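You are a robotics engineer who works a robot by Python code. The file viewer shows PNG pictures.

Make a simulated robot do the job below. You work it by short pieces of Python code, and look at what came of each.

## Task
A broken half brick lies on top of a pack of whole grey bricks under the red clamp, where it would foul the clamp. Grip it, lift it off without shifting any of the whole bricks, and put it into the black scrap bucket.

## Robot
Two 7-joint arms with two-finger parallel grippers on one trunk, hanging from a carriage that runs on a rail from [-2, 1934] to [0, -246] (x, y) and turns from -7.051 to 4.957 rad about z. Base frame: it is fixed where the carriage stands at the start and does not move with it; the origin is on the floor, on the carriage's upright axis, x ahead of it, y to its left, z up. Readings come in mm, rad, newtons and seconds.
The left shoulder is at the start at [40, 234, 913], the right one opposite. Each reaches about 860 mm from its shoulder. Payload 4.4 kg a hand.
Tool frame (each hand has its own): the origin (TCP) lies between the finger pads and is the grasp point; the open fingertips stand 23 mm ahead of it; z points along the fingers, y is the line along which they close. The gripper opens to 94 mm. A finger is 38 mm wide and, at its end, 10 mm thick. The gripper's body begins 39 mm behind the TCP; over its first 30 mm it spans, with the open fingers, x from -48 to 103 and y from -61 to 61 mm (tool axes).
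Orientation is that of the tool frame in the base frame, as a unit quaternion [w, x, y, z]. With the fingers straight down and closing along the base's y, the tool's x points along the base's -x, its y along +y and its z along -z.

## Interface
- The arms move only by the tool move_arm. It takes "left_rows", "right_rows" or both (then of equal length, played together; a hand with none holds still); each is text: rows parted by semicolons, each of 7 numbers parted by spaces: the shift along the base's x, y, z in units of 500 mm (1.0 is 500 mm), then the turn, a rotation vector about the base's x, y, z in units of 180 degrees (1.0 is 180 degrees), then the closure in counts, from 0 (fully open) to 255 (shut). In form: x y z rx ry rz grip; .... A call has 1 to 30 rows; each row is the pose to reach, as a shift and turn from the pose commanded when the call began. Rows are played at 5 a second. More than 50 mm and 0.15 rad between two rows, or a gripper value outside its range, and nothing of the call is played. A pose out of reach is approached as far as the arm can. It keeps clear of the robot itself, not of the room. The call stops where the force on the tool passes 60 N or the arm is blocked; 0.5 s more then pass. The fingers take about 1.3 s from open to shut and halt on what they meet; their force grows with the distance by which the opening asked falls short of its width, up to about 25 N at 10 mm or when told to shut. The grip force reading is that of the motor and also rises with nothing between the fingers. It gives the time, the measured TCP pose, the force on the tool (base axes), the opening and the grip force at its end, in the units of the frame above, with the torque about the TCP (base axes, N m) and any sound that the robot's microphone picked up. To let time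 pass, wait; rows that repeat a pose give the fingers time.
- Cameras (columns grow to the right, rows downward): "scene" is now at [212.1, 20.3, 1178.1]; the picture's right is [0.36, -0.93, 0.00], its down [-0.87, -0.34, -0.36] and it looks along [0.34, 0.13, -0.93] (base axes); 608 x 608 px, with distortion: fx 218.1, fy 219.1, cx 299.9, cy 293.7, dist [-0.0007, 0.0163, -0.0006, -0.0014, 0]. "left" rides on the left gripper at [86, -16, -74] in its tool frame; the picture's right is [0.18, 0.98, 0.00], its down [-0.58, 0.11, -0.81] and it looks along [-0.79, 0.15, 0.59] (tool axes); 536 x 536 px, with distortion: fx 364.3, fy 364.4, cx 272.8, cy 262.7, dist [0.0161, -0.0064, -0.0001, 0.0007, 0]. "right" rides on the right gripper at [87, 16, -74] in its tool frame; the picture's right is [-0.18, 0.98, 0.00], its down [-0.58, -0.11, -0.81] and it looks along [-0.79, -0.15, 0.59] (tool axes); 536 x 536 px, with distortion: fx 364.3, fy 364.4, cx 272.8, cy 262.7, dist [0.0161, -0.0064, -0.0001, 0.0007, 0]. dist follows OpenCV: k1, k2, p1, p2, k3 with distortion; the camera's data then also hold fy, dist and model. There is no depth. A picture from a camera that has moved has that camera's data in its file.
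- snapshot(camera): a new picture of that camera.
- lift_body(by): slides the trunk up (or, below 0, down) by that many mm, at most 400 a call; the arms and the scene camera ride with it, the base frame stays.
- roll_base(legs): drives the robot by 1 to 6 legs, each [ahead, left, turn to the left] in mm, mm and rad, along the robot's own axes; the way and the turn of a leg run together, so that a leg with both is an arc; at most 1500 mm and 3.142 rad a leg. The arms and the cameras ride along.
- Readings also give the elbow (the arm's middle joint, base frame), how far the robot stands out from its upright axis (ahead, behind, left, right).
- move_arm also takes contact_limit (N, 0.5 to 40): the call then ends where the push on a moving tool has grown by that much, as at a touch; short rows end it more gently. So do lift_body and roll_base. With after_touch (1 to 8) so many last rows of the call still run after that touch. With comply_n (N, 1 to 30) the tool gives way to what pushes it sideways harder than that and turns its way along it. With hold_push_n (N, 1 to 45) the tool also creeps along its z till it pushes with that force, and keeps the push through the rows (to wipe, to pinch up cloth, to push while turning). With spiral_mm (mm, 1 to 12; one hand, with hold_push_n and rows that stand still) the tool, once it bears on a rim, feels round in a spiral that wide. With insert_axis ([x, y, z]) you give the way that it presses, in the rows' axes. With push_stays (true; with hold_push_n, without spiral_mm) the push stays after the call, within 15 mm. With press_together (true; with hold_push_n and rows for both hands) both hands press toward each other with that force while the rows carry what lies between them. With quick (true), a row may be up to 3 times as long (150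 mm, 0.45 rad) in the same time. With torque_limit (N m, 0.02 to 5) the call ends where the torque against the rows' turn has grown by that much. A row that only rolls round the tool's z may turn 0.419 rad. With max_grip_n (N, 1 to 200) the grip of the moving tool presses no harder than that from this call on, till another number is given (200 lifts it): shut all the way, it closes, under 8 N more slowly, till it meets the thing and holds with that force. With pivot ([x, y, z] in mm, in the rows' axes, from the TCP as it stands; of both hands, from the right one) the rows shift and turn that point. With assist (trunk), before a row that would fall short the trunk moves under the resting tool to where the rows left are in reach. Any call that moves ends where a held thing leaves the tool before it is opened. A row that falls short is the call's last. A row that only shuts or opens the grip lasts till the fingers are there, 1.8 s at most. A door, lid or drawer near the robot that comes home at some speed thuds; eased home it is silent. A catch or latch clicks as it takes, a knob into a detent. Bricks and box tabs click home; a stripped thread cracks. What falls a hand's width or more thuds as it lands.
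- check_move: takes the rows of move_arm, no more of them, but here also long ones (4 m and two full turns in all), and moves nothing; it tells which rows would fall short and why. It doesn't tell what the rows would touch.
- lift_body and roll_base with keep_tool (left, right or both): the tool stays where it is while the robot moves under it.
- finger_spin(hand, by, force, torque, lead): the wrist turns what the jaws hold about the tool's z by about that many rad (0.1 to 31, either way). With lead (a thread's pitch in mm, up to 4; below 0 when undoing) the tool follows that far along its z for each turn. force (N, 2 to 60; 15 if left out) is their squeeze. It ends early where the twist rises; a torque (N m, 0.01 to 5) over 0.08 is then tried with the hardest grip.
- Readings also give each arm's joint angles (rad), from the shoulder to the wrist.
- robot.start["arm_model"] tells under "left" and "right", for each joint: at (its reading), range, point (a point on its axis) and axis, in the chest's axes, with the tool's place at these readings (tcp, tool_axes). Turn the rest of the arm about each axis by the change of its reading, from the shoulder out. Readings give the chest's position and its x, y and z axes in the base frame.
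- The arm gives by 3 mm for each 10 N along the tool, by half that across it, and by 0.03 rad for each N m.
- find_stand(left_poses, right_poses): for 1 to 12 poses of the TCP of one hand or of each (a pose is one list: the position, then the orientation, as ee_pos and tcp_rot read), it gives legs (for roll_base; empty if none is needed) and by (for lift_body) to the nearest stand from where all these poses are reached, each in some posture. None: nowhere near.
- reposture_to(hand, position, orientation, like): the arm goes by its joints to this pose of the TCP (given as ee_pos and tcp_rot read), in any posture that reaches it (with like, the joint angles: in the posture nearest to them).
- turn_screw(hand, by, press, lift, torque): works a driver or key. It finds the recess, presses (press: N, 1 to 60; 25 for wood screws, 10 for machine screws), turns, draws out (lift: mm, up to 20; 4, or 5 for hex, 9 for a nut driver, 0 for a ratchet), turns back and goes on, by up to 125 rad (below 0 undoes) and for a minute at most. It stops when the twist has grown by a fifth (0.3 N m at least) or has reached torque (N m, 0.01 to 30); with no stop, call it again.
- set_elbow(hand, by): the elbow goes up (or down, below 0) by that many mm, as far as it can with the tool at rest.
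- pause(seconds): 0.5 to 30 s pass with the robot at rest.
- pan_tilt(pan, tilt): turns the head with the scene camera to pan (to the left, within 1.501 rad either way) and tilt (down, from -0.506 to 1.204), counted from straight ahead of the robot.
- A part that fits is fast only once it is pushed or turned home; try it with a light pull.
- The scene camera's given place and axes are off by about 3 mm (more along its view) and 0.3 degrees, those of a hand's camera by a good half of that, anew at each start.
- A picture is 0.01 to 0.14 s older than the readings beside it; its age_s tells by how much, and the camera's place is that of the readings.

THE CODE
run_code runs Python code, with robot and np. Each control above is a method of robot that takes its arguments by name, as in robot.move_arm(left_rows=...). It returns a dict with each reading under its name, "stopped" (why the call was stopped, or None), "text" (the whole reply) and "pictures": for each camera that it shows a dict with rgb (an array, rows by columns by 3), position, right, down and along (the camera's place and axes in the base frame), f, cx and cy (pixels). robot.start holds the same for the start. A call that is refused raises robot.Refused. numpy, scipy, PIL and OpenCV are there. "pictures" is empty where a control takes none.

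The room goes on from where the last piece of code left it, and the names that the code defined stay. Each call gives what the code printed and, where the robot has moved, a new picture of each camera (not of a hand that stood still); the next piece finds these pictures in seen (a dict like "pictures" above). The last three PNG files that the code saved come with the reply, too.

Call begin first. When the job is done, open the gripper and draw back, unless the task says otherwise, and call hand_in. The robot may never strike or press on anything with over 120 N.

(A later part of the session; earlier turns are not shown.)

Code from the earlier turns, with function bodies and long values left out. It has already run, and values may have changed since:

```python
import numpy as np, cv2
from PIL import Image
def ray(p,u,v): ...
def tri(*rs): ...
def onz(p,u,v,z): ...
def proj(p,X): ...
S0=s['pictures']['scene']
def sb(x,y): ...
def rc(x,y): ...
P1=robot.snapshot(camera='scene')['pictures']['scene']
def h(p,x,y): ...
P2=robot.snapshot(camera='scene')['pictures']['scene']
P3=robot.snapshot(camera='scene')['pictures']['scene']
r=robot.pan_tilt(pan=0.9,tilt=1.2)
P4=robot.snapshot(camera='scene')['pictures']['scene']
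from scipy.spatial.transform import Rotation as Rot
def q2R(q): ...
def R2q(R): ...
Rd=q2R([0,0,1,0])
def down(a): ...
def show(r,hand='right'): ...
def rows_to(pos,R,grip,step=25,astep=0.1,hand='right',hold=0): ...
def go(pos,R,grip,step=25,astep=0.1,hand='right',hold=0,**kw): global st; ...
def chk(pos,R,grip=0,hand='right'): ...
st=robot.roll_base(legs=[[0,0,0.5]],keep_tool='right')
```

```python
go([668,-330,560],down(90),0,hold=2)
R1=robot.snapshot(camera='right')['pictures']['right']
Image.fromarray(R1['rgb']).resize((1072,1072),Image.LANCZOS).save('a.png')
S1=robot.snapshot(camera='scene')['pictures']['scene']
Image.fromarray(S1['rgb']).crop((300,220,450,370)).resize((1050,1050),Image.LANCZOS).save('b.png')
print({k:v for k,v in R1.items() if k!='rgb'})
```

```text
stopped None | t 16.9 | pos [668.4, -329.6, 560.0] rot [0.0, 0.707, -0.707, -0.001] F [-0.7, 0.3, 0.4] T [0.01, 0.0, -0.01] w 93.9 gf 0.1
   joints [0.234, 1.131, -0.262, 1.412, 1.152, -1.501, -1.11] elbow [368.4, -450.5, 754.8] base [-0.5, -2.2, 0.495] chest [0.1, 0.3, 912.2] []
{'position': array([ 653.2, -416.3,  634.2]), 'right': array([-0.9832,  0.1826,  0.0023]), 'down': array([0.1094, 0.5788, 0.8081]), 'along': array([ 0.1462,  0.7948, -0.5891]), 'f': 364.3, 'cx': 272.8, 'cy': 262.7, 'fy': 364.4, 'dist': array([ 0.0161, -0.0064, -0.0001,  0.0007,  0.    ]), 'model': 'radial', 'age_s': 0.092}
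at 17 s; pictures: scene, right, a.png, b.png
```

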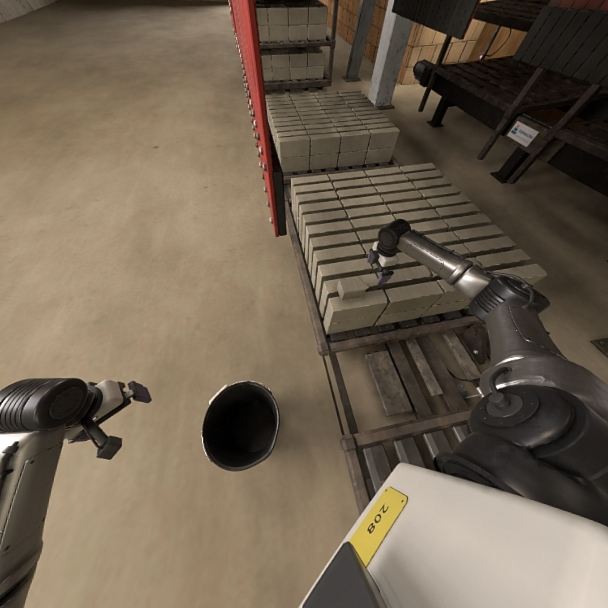

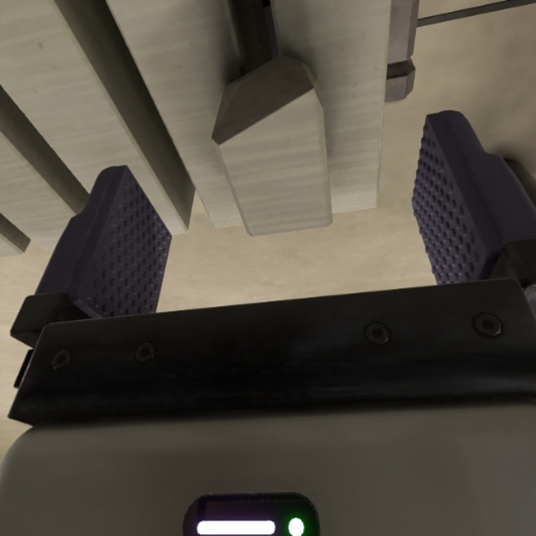

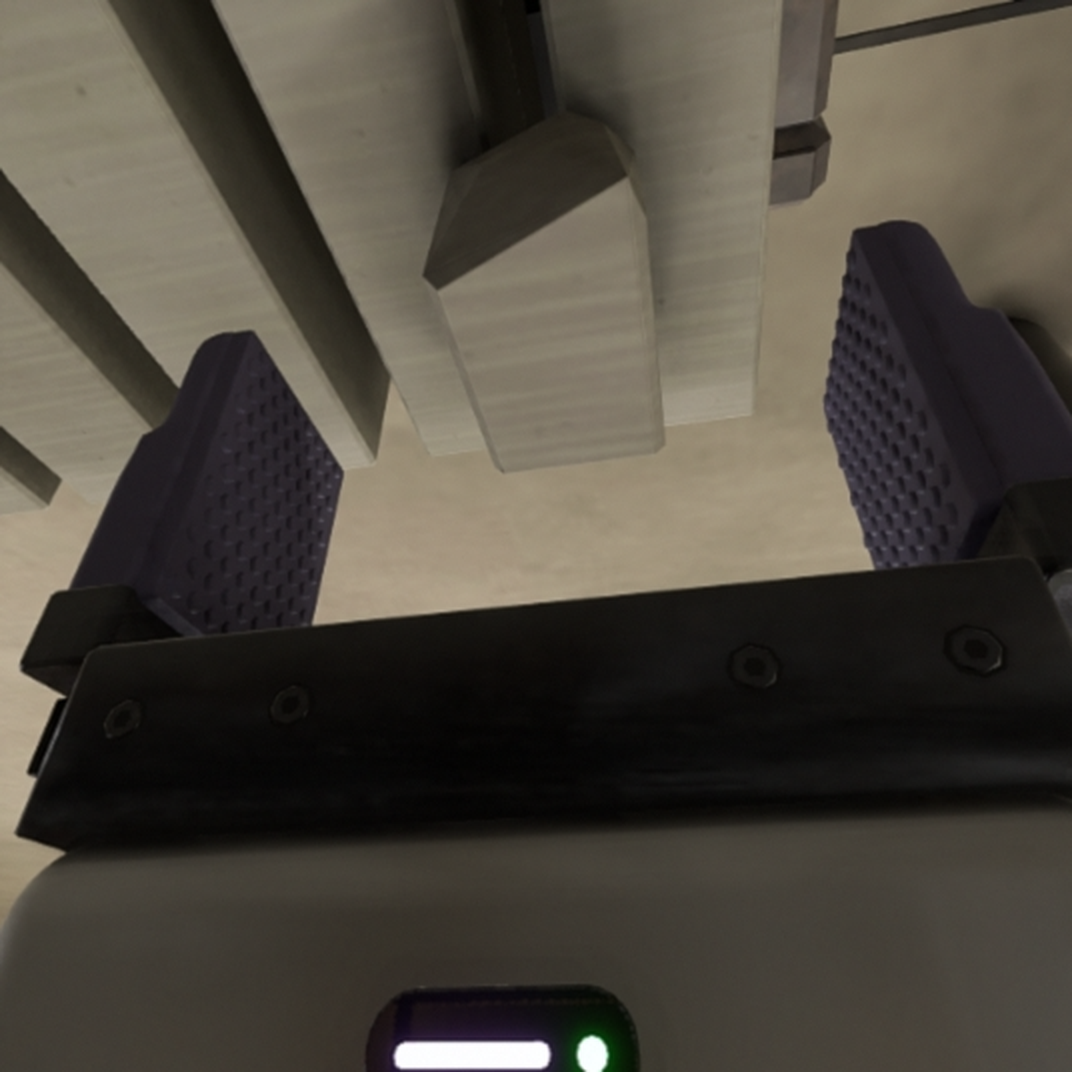

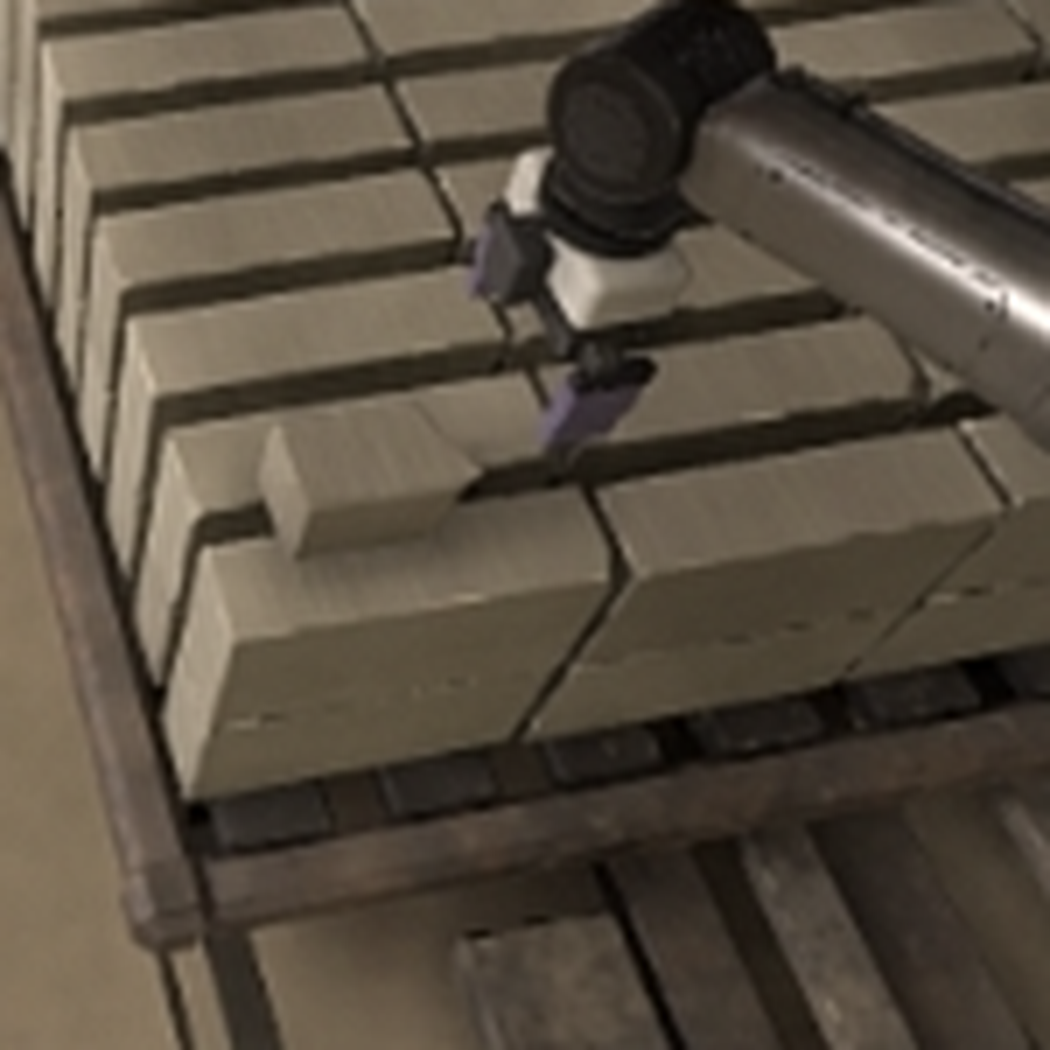

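```python
print('far left top',tri(h(R1,503,472),rc(730,467)))
print('near left top',tri(h(R1,659,451),rc(727,375)))
print('far right top',tri(h(R1,438,290),rc(560,487)))
print('near right top',tri(h(R1,627,177),rc(497,415)))
print('pack corner',tri(h(R1,753,414),rc(828,188)))
for z in (455,460):
    print(z,[onz(R1,x/2-.25,y/2-.25,z) for x,y in [(503,472),(659,451),(438,290),(627,177),(646,215),(665,443),(424,275)]])
```

```text
far left top (array([ 709. , -206.7,  451.5]), [0.8, 0.8])
near left top (array([ 648.2, -208. ,  450.5]), [0.5, 0.5])
far right top (array([ 707.4, -293.4,  453.8]), [0.3, 0.3])
near right top (array([ 651. , -314.5,  451.6]), [0.8, 0.8])
pack corner (array([ 602.7, -158.6,  392.3]), [0.4, 0.4])
455 [array([ 707.4, -211.6,  455. ]), array([ 648.6, -212.6,  455. ]), array([ 707.3, -293.9,  455. ]), array([ 650.5, -317.2,  455. ]), array([ 646.6, -306.1,  455. ]), array([ 646.2, -216.5,  455. ]), array([ 709.6, -299.5,  455. ])]
460 [array([ 705.9, -217.4,  460. ]), array([ 648.7, -218.3,  460. ]), array([ 705.7, -297.4,  460. ]), array([ 650.6, -319.9,  460. ]), array([ 646.7, -309.1,  460. ]), array([ 646.4, -222.1,  460. ]), array([ 708.1, -302.7,  460. ])]
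at 17 s; pictures: none, as the robot has not moved
```

```python
go([678,-256,495],down(90),0,step=15,hold=2)
R2=robot.snapshot(camera='right')['pictures']['right']
Image.fromarray(R2['rgb']).resize((1072,1072),Image.LANCZOS).save('a.png')
S2=robot.snapshot(camera='scene')['pictures']['scene']
Image.fromarray(S2['rgb']).crop((300,220,450,370)).resize((1050,1050),Image.LANCZOS).save('b.png')
print(proj(R2,[[709,-206.7,451.5],[648.2,-208,450.5],[707.4,-293.4,453.8],[651,-314.5,451.6]])*2+.5)
```

```text
stopped None | t 19.0 | pos [678.7, -256.4, 495.2] rot [0.001, -0.706, 0.708, 0.001] F [0.5, -0.2, -0.6] T [0.02, -0.01, -0.01] w 93.9 gf 0.1
   joints [0.372, 0.932, -0.394, 1.309, 0.988, -1.473, -1.059] elbow [384.9, -390.7, 706.8] base [-0.5, -2.2, 0.495] chest [0.3, -0.0, 912.2] []
[[ 466.0923881   483.26575942]
 [ 709.25644068  446.72674123]
 [ 324.07569865  145.98178301]
 [ 682.67141003 -119.97487675]]
at 19 s; pictures: scene, right, a.png, b.png
```

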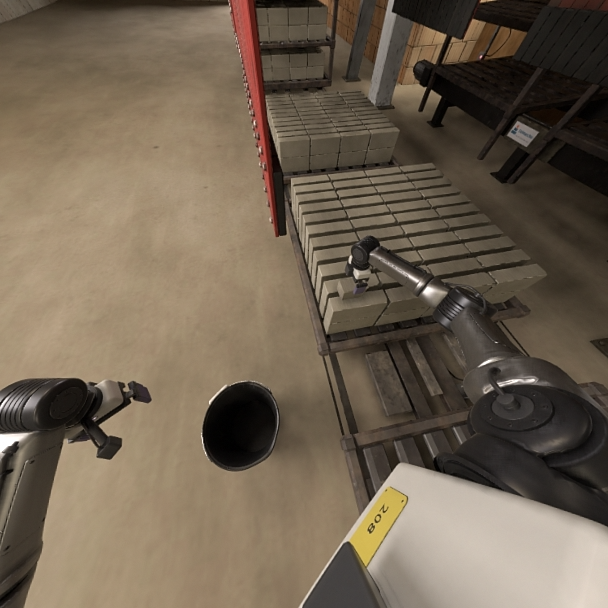

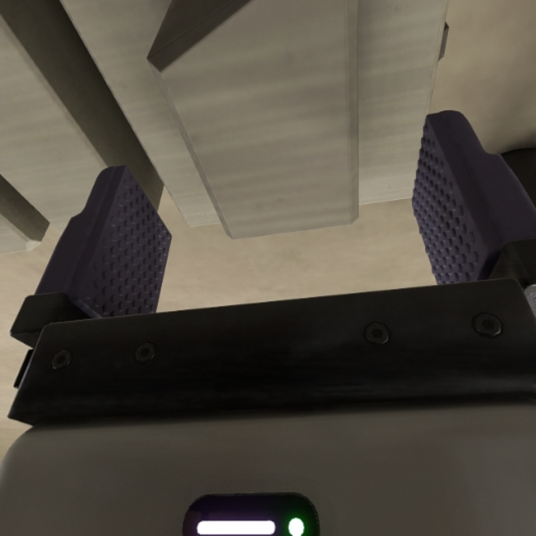

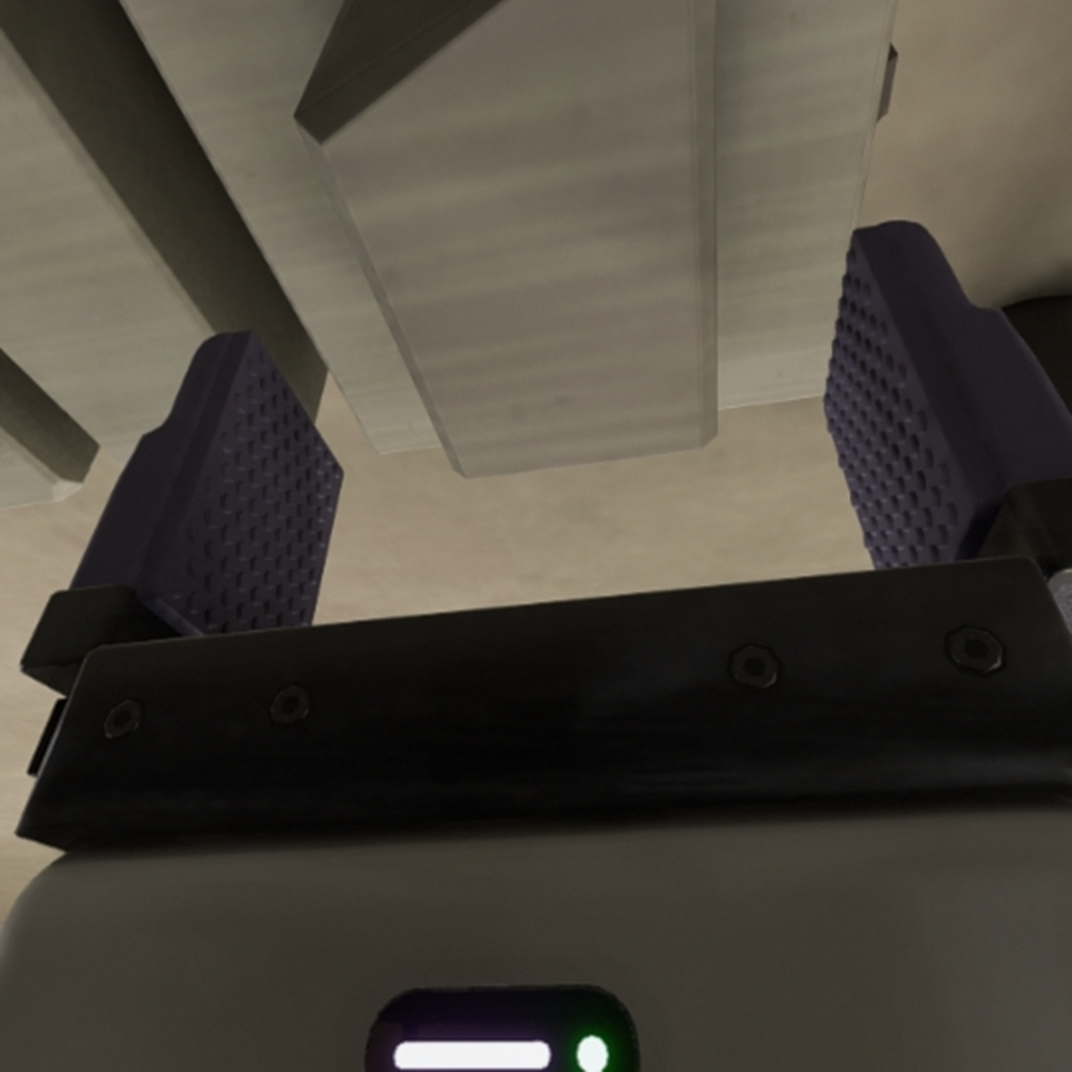

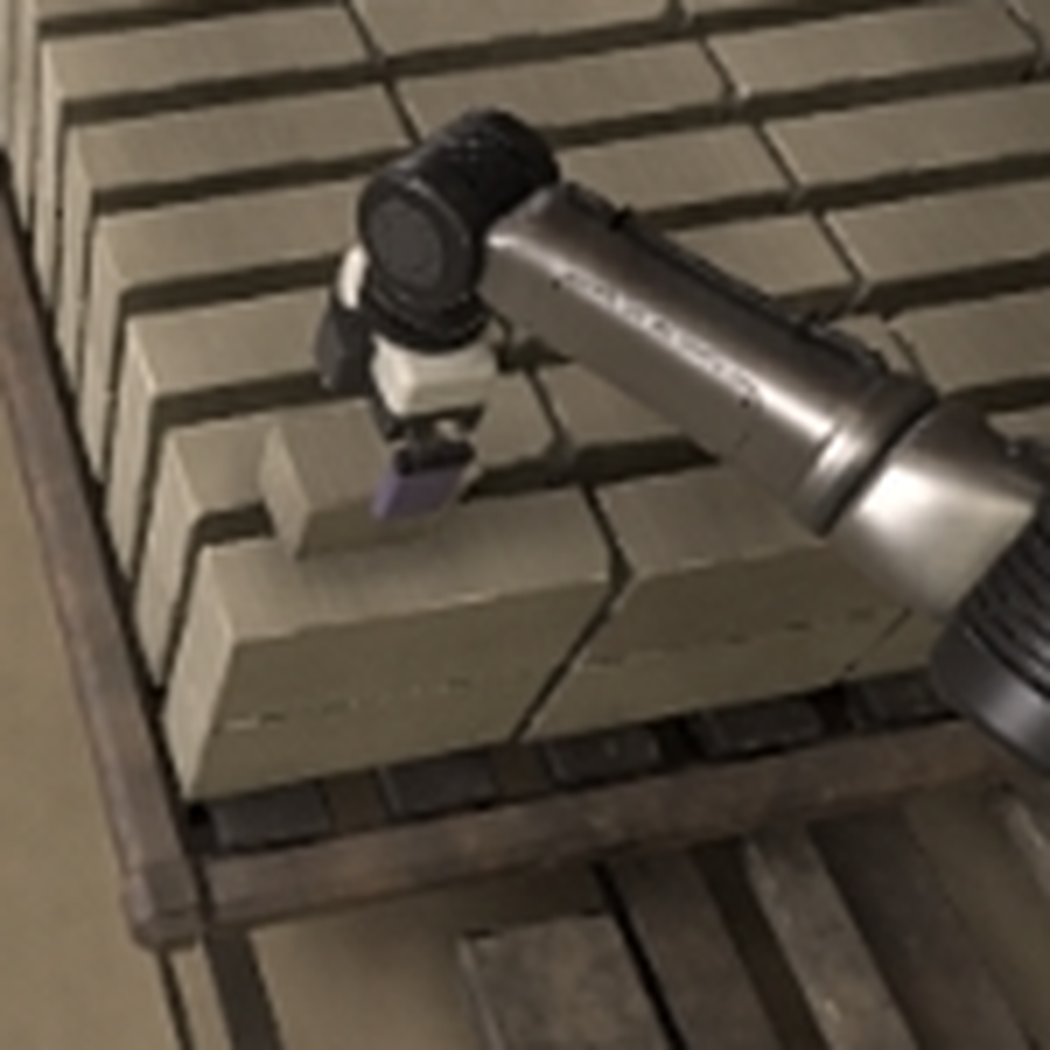

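```python
print('far right top',tri(h(R2,322,143),h(R1,438,290),rc(560,487)))
print('far left top',tri(h(R2,467,477),h(R1,503,472),rc(730,467)))
print('near left top',tri(h(R2,702,448),h(R1,659,451),rc(727,375)))
print([onz(R2,x/2-.25,y/2-.25,452) for x,y in [(322,143),(467,477),(702,448),(693,5)]])
print([onz(R2,x/2-.25,y/2-.25,449) for x,y in [(295,117),(455,467),(717,433),(715,5)]])
go([678.5,-254,426],down(90),0,step=8,hold=1,contact_limit=5)
R3=robot.snapshot(camera='right')['pictures']['right']
S3=robot.snapshot(camera='scene')['pictures']['scene']
Image.fromarray(S3['rgb']).crop((300,220,450,370)).resize((1050,1050),Image.LANCZOS).save('b.png')
```

```text
far right top (array([ 707.5, -293.6,  453.7]), [0.3, 0.4, 0.2])
far left top (array([ 709. , -206.9,  450.9]), [1.1, 0.3, 1.3])
near left top (array([ 649. , -207.7,  450.1]), [0.9, 0.7, 0.8])
[array([ 708.2, -293.1,  452. ]), array([ 707.9, -209.6,  452. ]), array([ 650.1, -209.6,  452. ]), array([ 650.1, -301.1,  452. ])]
[array([ 711.8, -296.4,  449. ]), array([ 711. , -210.5,  449. ]), array([ 646.2, -210.8,  449. ]), array([ 646.7, -299.4,  449. ])]
stopped None | t 22.2 | pos [677.6, -253.9, 426.7] rot [-0.001, 0.707, -0.707, -0.001] F [-0.8, -0.3, 0.2] T [0.0, 0.03, 0.0] w 93.9 gf 0.1
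   joints [0.384, 0.833, -0.438, 1.126, 0.93, -1.34, -1.136] elbow [382.0, -361.8, 684.2] base [-0.5, -2.2, 0.495] chest [0.2, 0.4, 912.2] []
at 22 s; pictures: scene, right, b.png
```

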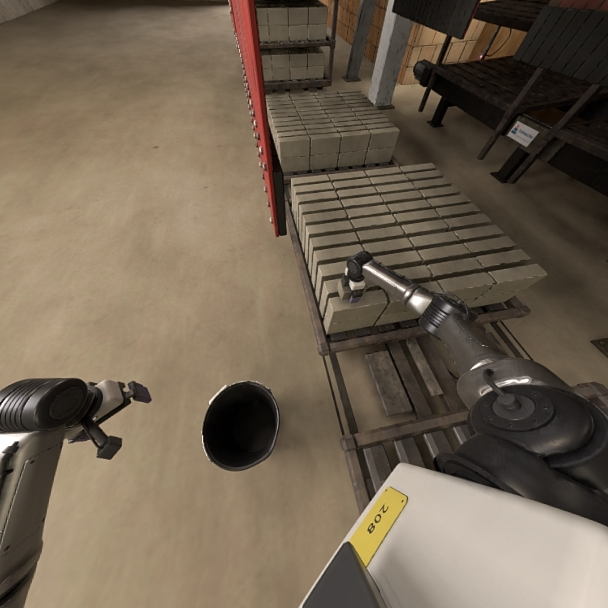

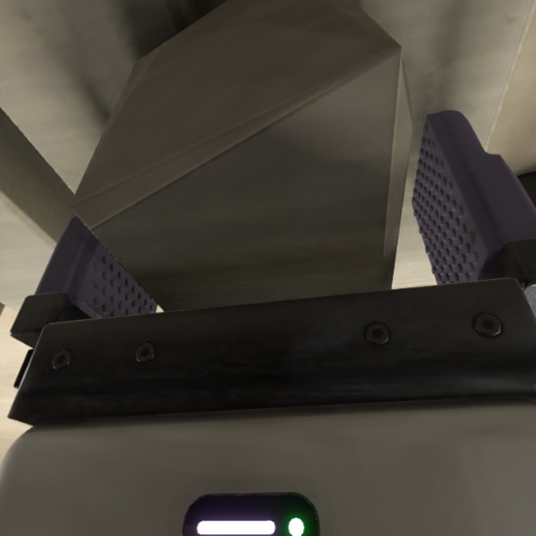

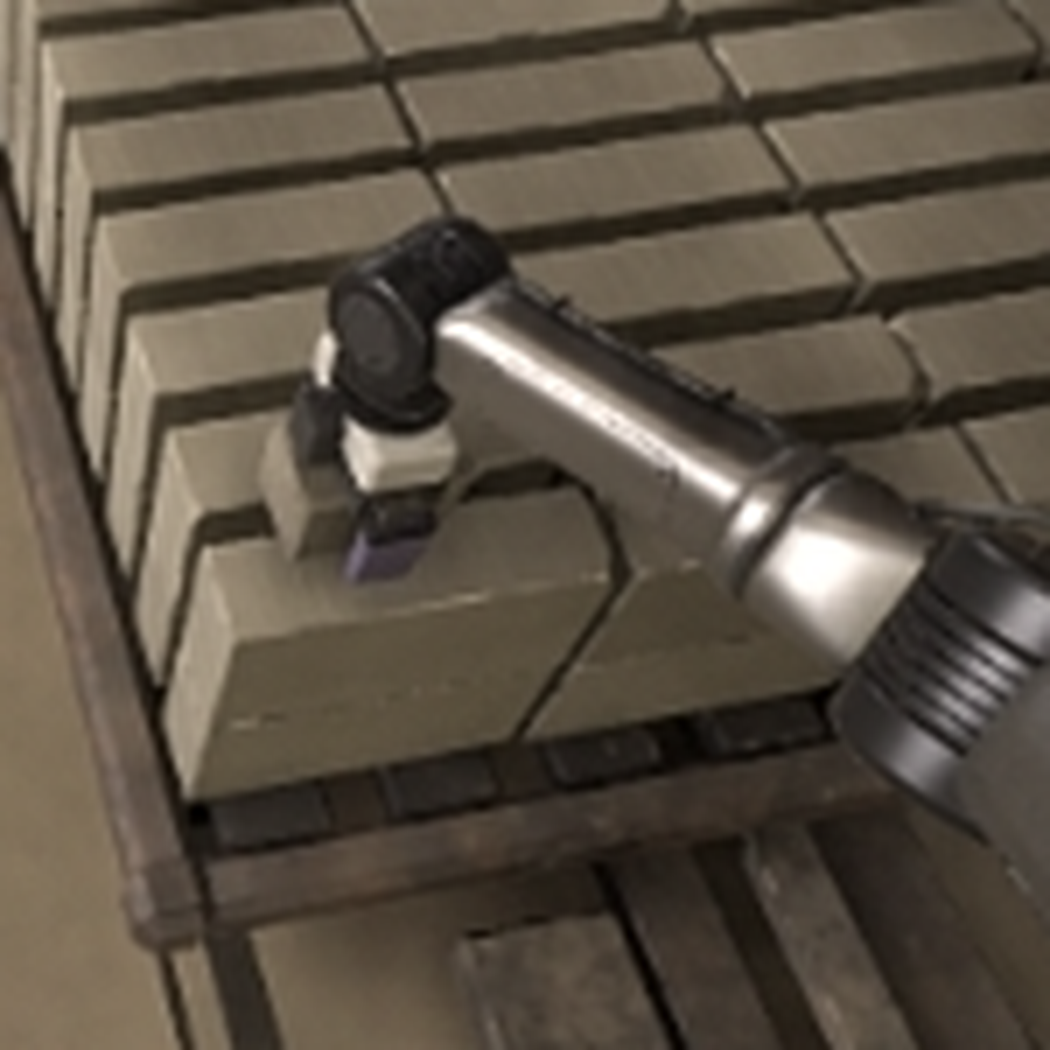

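```python
dx=(678.8-st['right_ee_pos'][0])/500
st=robot.move_arm(right_rows='; '.join('%.4f 0 0 0 0 0 %d'%(dx,g) for g in (20,40,55,65,75,85,95,110,140,255,255,255)));show(st)
print(st['text'])
```

```text
stopped None | t 25.9 | pos [679.9, -254.5, 425.8] rot [0.001, -0.706, 0.708, 0.001] F [0.4, -0.7, 0.2] T [0.33, 0.01, -0.02] w 66.1 gf 25.3
   joints [0.389, 0.829, -0.44, 1.115, 0.93, -1.34, -1.14] elbow [385.9, -362.0, 677.9] base [-0.5, -2.2, 0.495] chest [0.2, 0.3, 912.2] []
t: 25.9
left_ee_pos: [337.0, 452.3, 633.6]
left_tcp_rot: [0.001, -0.246, 0.969, -0.001]
left_wrist_force: [0.3, -1.1, -0.4]
left_mean force: [0.04, -0.16, 0.08]
left_ft_torque: [-0.03, 0.01, -0.03]
left_grip_width: 94.1
left_grasp_force: 0.1
left_joint angles: [0.682, 0.557, -0.607, 1.799, 0.878, -2.011, 0.712]
left_elbow: [33.1, 491.5, 672.7]
right_ee_pos: [679.9, -254.5, 425.8]
right_tcp_rot: [0.001, -0.706, 0.708, 0.001]
right_wrist_force: [0.4, -0.7, 0.2]
right_mean force: [0.35, -0.3, 0.11]
right_ft_torque: [0.33, 0.01, -0.02]
right_grip_width: 66.1
right_grasp_force: 25.3
right_joint angles: [0.389, 0.829, -0.44, 1.115, 0.93, -1.34, -1.14]
right_elbow: [385.9, -362.0, 677.9]
right joints allow a turn about the tool's z of: [5.236, -1.92]
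trunk travel left (down, up): [-50.0, 720.0]
robot x, y, heading: [-0.5, -2.2, 0.495]
stands out: [567.0, 94.0, 500.0, 644.0]
chest position: [0.2, 0.3, 912.2]
chest axes: [[0.8792, 0.4765, -0.0001], [-0.4765, 0.8792, 0.0], [0.0, 0.0001, 1.0]]
head pan, tilt: [-0.7, 1.0]
at 26 s; pictures: scene, right
```

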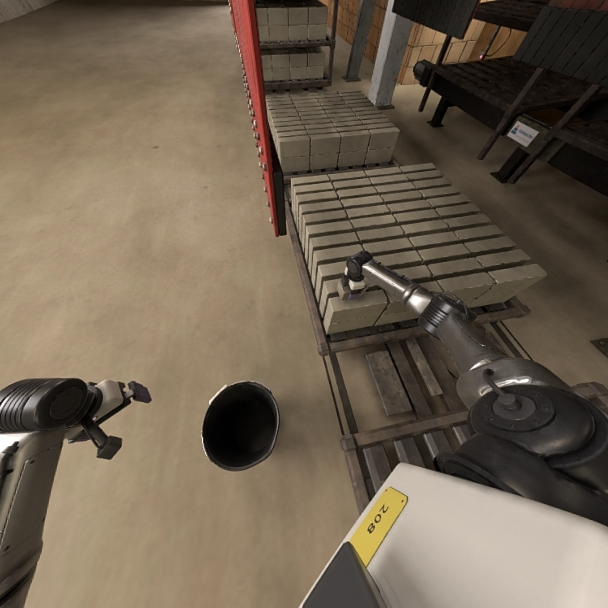

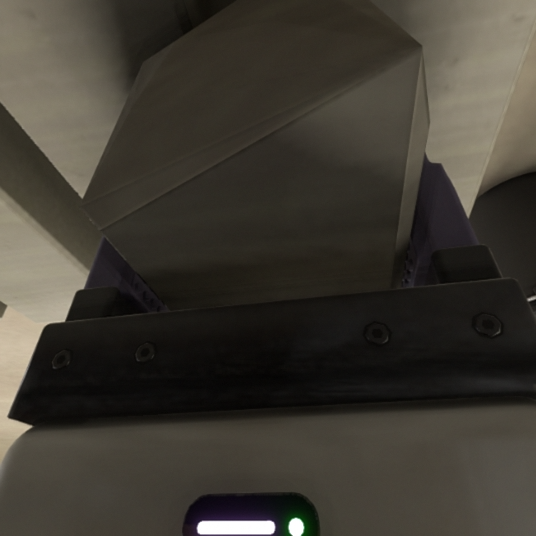

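```python
p=np.array(st['right_ee_pos'])
go(p+[0,0,25],None,255,step=3,hold=4)
print(st.get('right_mean force'))
S4=robot.snapshot(camera='scene')['pictures']['scene']
Image.fromarray(S4['rgb']).crop((300,220,450,370)).resize((1050,1050),Image.LANCZOS).save('b.png')
```

```text
stopped None | t 29.2 | pos [680.3, -253.3, 452.2] rot [-0.002, -0.706, 0.708, 0.0] F [0.2, 0.1, -7.0] T [0.01, -0.01, 0.0] w 66.1 gf 24.7
   joints [0.386, 0.866, -0.429, 1.19, 0.942, -1.396, -1.105] elbow [388.7, -370.9, 689.2] base [-0.5, -2.2, 0.495] chest [-0.3, 0.3, 912.7] []
[-0.03, -0.49, -6.97]
at 29 s; pictures: scene, right, b.png
```

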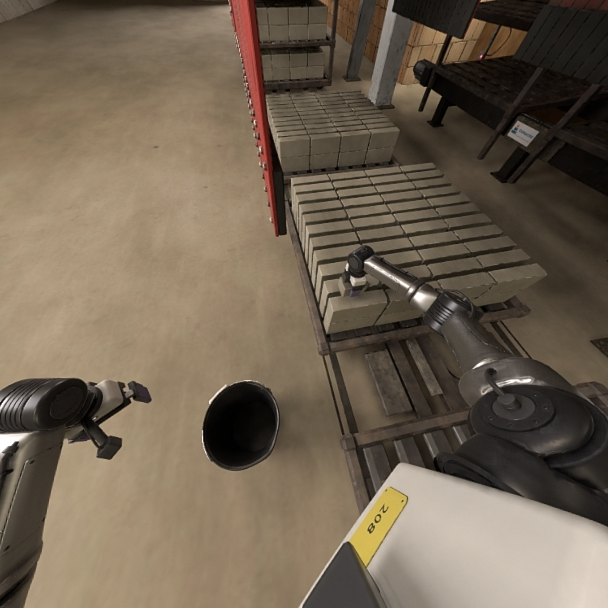

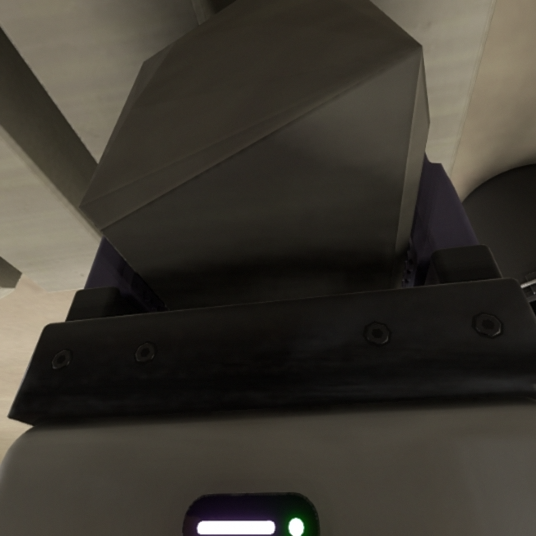

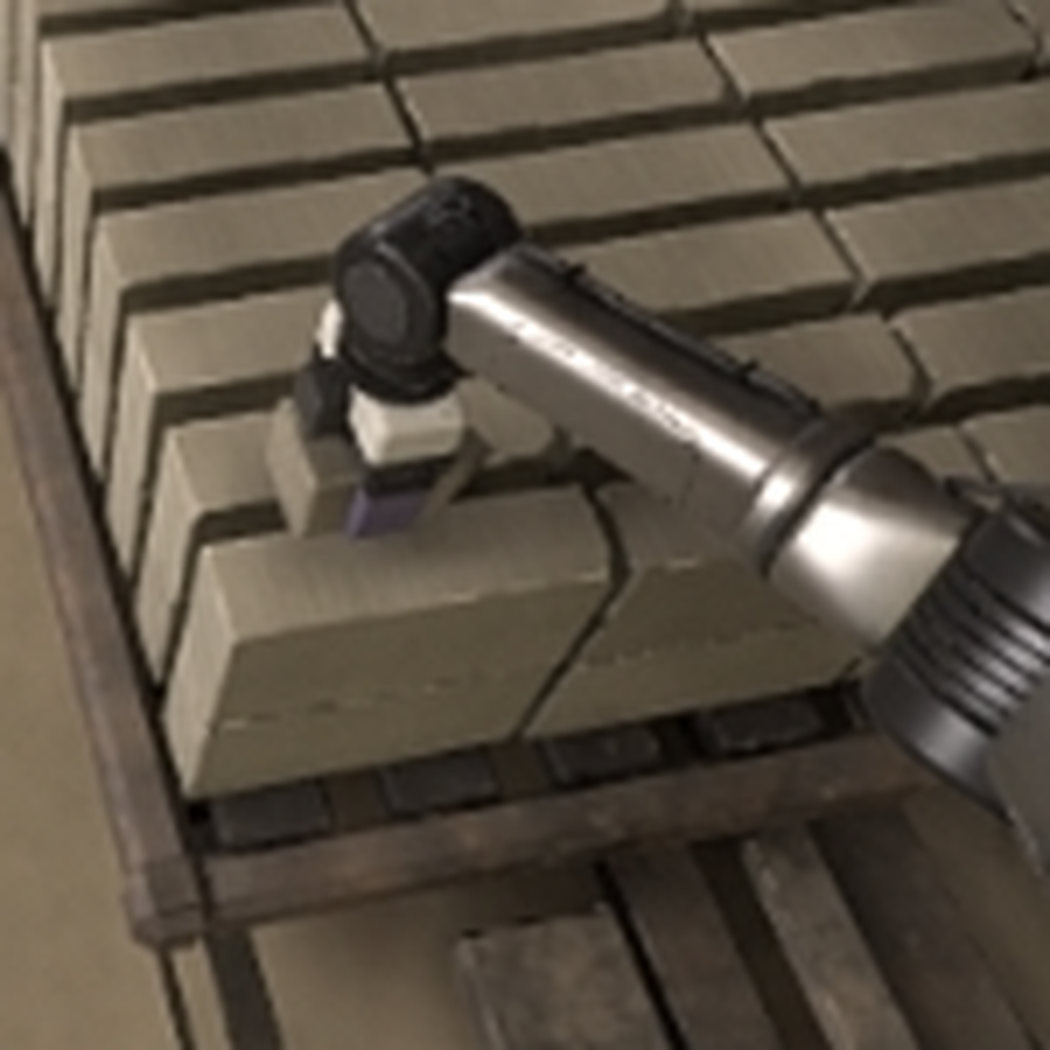

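```python
go([680,-253,520],None,255,step=10)
go([450,-150,520],None,255,step=14,hold=1)
S5=robot.snapshot(camera='scene')['pictures']['scene']
Image.fromarray(S5['rgb']).crop((300,220,450,370)).resize((1050,1050),Image.LANCZOS).save('b.png')
g=(S5['rgb'].astype(float)/255)**0.55*255
Image.fromarray(g.astype('uint8')).crop((180,365,300,485)).resize((960,960),Image.LANCZOS).save('a.png')
```

```text
stopped None | t 31.0 | pos [678.5, -254.9, 519.0] rot [-0.002, -0.706, 0.708, 0.0] F [0.8, -0.4, -7.1] T [0.05, -0.03, 0.02] w 66.1 gf 25.4
   joints [0.387, 0.956, -0.387, 1.356, 1.002, -1.524, -1.031] elbow [385.7, -396.4, 714.2] base [-0.5, -2.2, 0.495] chest [-0.2, 0.2, 912.7] []
stopped None | t 35.0 | pos [451.4, -150.0, 520.5] rot [-0.003, -0.706, 0.708, -0.001] F [-0.1, -0.4, -7.0] T [0.02, -0.02, 0.0] w 66.1 gf 24.8
   joints [-0.033, 0.976, -0.389, 2.173, 0.853, -1.609, -0.372] elbow [309.4, -444.0, 690.0] base [-0.5, -2.2, 0.495] chest [-0.5, 0.4, 912.7] []
at 35 s; pictures: scene, right, b.png, a.png
```

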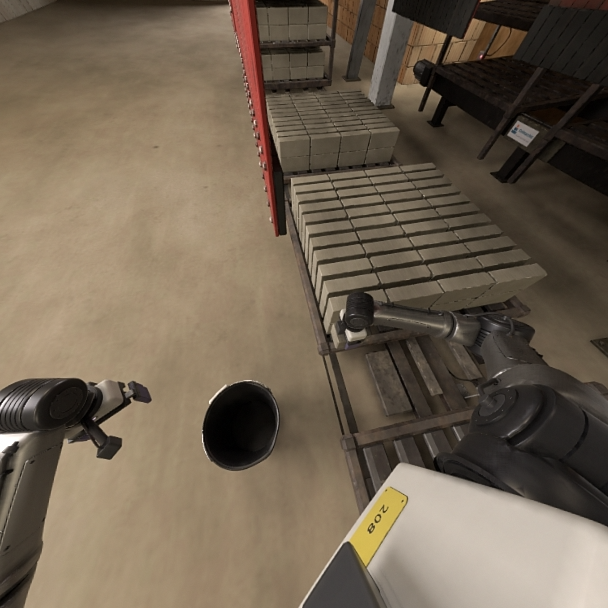

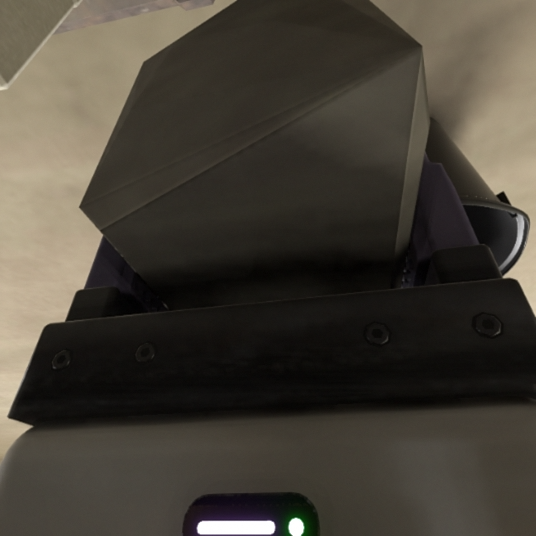

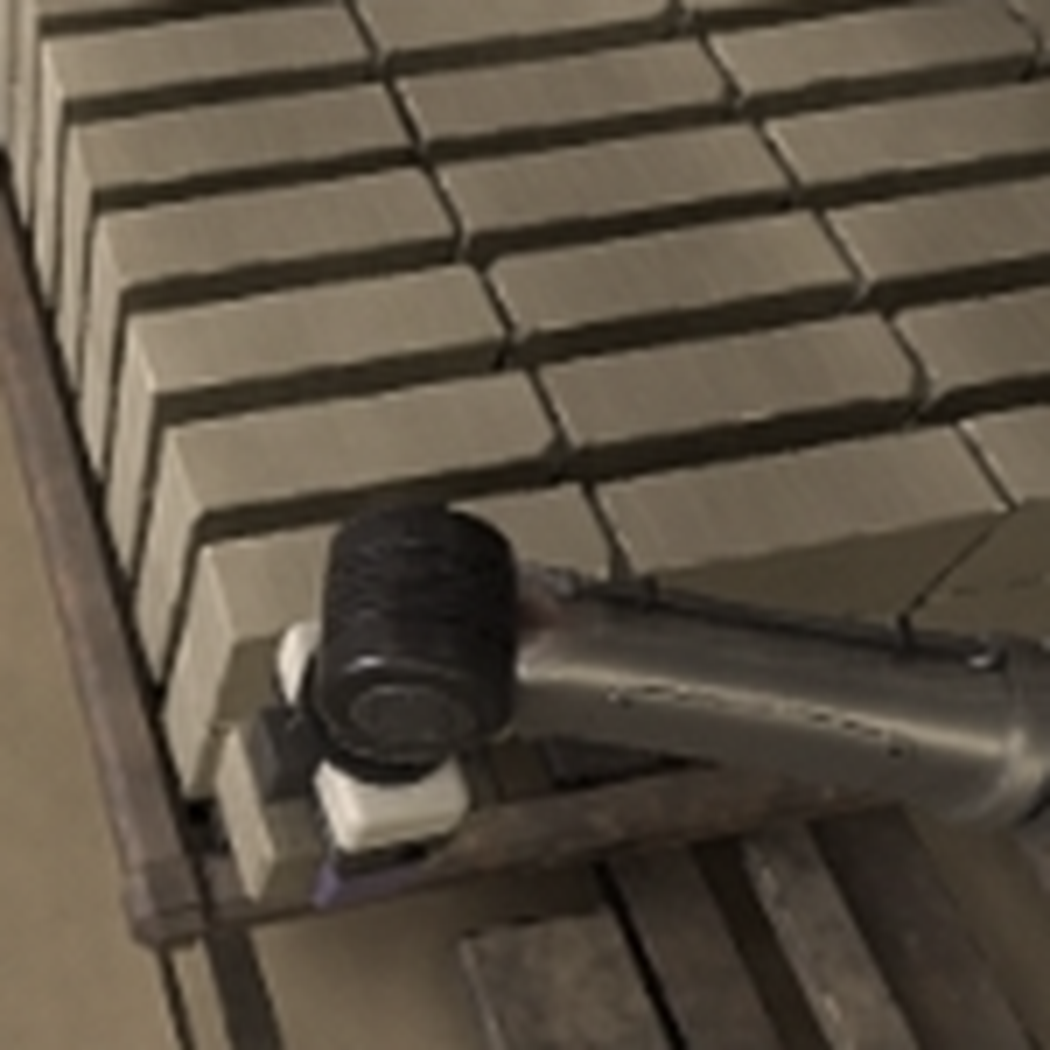

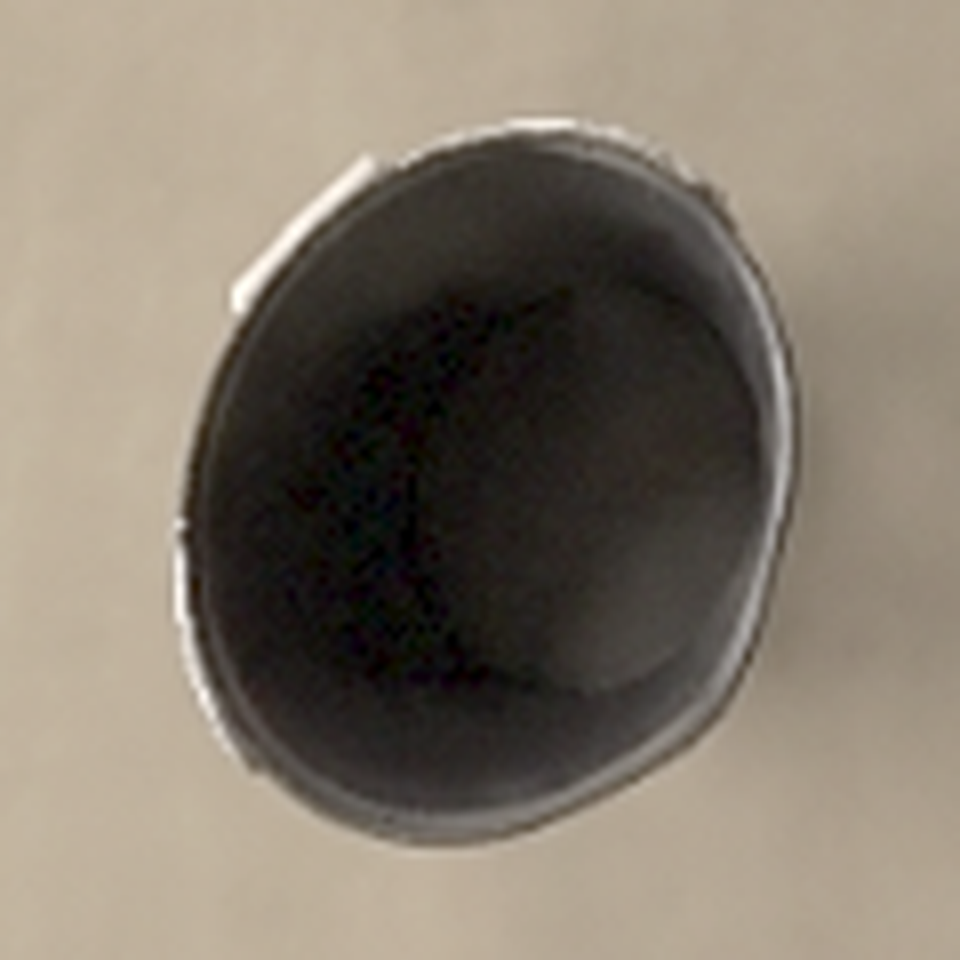

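```python
def circ(P):
    P=np.array(P)[:,:2];A=np.c_[2*P,np.ones(len(P))];c=np.linalg.lstsq(A,(P**2).sum(1),rcond=None)[0]
    R=np.sqrt(c[2]+c[0]**2+c[1]**2);return c[:2].round(1),round(R,1),(np.linalg.norm(P-c[:2],axis=1)-R).round(1)
f=lambda x,y,z:onz(S5,180+x/8-.44,365+y/8-.44,z)
print('floor',circ([f(x,y,8) for x,y in [(610,275),(720,330),(765,450),(690,650),(590,690),(480,650),(420,490),(470,350)]]))
rim=[(540,135),(690,200),(785,400),(760,590),(710,710),(580,790),(440,830),(290,775),(200,560),(240,340),(380,185)]
for z in (220,260,300,340): print(z,circ([f(x,y,z) for x,y in rim]))
for z in (45,60,70,80,90):
    print(z,robot.find_stand(right_poses=[[295,265,z]+R2q(down(150))])['text'])
```

```text
floor (array([292.5, 263.9]), np.float64(101.5), array([ 1.9, -2. , -2.3,  3.7,  0.6, -2.5, -1.5,  1.9]))
220 (array([295.2, 272.2]), np.float64(141.0), array([ 1.8, -2.7, -2.9, -0.4,  7.1, -2.6, -1.1,  0. , -2.5,  1.7,  1.2]))
260 (array([291.6, 263.6]), np.float64(135.2), array([ 1.7, -2.6, -2.8, -0.4,  6.9, -2.5, -1. ,  0. , -2.4,  1.6,  1.2]))
300 (array([288.1, 254.9]), np.float64(129.4), array([ 1.6, -2.5, -2.7, -0.4,  6.5, -2.4, -0.9, -0. , -2.3,  1.5,  1.2]))
340 (array([284.5, 246.3]), np.float64(123.6), array([ 1.6, -2.4, -2.6, -0.4,  6.3, -2.3, -0.9,  0. , -2.2,  1.5,  1.1]))
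45 legs: None
by: None
60 legs: None
by: None
70 legs: None
by: None
80 legs: None
by: None
90 legs: [[141.5, 261.5, 0.0], [0.0, 0.0, 0.524]]
by: 0.0
at 35 s; pictures: scene
```

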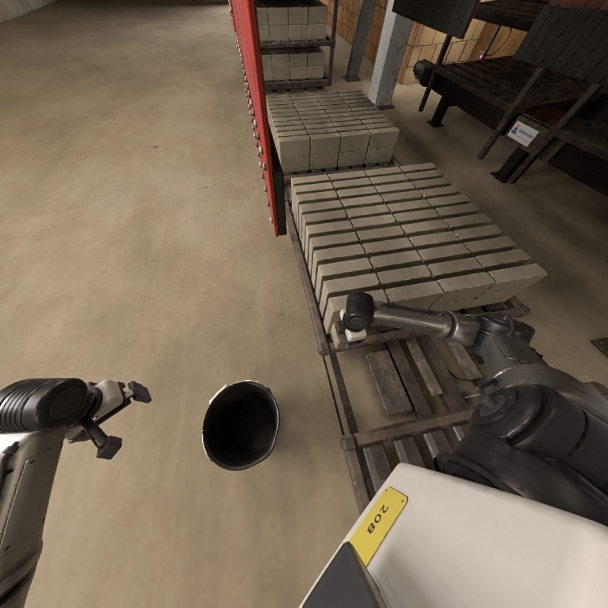

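```python
print('grey thing',onz(P3,15,397,0))
hd=st['robot x, y, heading'][2]
st=robot.roll_base(legs=[[230*np.sin(hd),230*np.cos(hd),0]]);show(st)
robot.pan_tilt(pan=1.5,tilt=0.7)
P5=robot.snapshot(camera='scene')['pictures']['scene']
```

```text
grey thing [-1399.4  1123.8     0. ]
stopped None | t 37.4 | pos [450.1, 79.5, 520.7] rot [-0.003, -0.706, 0.708, -0.001] F [-0.1, -0.3, -6.3] T [0.02, -0.02, 0.0] w 66.1 gf 25.4
   joints [-0.031, 0.976, -0.389, 2.171, 0.853, -1.609, -0.372] elbow [307.9, -212.6, 690.4] base [2.2, 230.5, 0.497] chest [-0.0, 227.8, 911.8] []
at 40 s; pictures: scene, right, left
```

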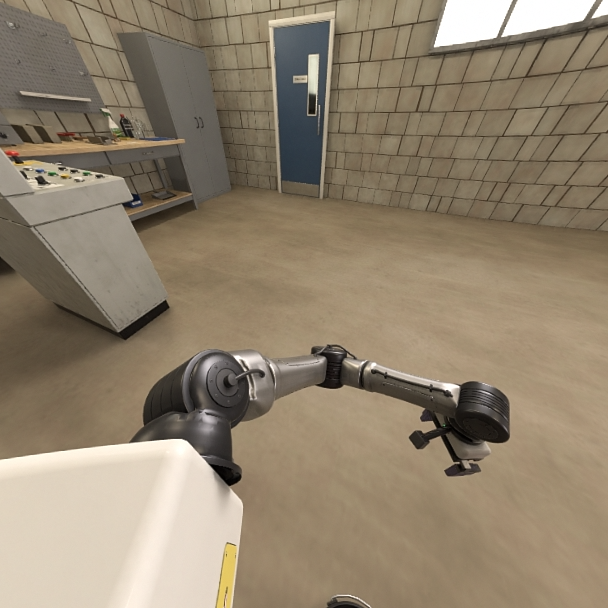

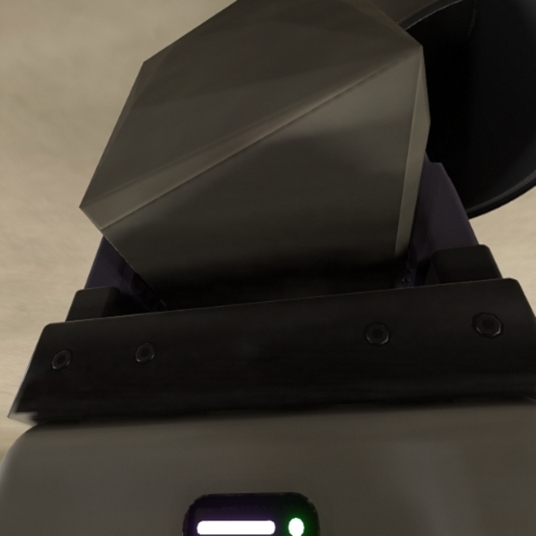

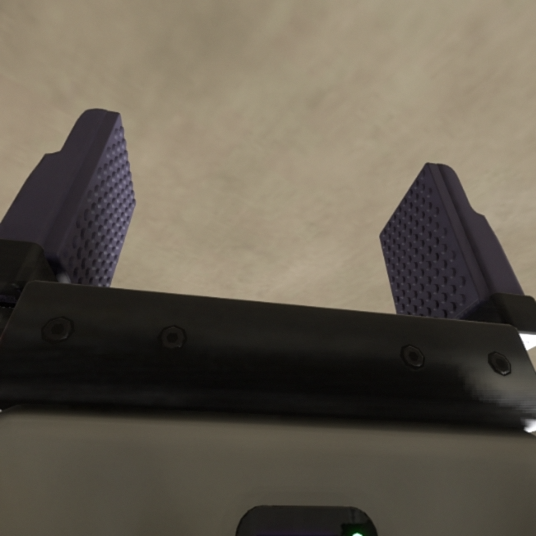

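```python
robot.pan_tilt(pan=-0.7,tilt=1.2)
st=robot.roll_base(legs=[[0,0,0.7]]);show(st)
S6=robot.snapshot(camera='scene')['pictures']['scene']
Image.fromarray(S6['rgb']).resize((1216,1216),Image.LANCZOS).save('a.png')
print(q2R(st['right_tcp_rot']).as_matrix().round(3))
print(S6['position'])
```

```text
stopped None | t 44.7 | pos [441.3, 402.8, 520.2] rot [0.002, 0.905, -0.426, 0.003] F [1.2, -0.3, -7.3] T [0.01, 0.04, 0.01] w 66.1 gf 24.9
   joints [-0.033, 0.976, -0.389, 2.171, 0.853, -1.609, -0.374] elbow [520.3, 86.2, 690.7] base [4.4, 228.5, 1.194] chest [-0.7, 228.4, 912.2] []
[[ 0.637 -0.771  0.004]
 [-0.771 -0.637 -0.006]
 [ 0.007  0.001 -1.   ]]
[ 108.1  403.6 1177.8]
at 45 s; pictures: scene, right, left, a.png
```

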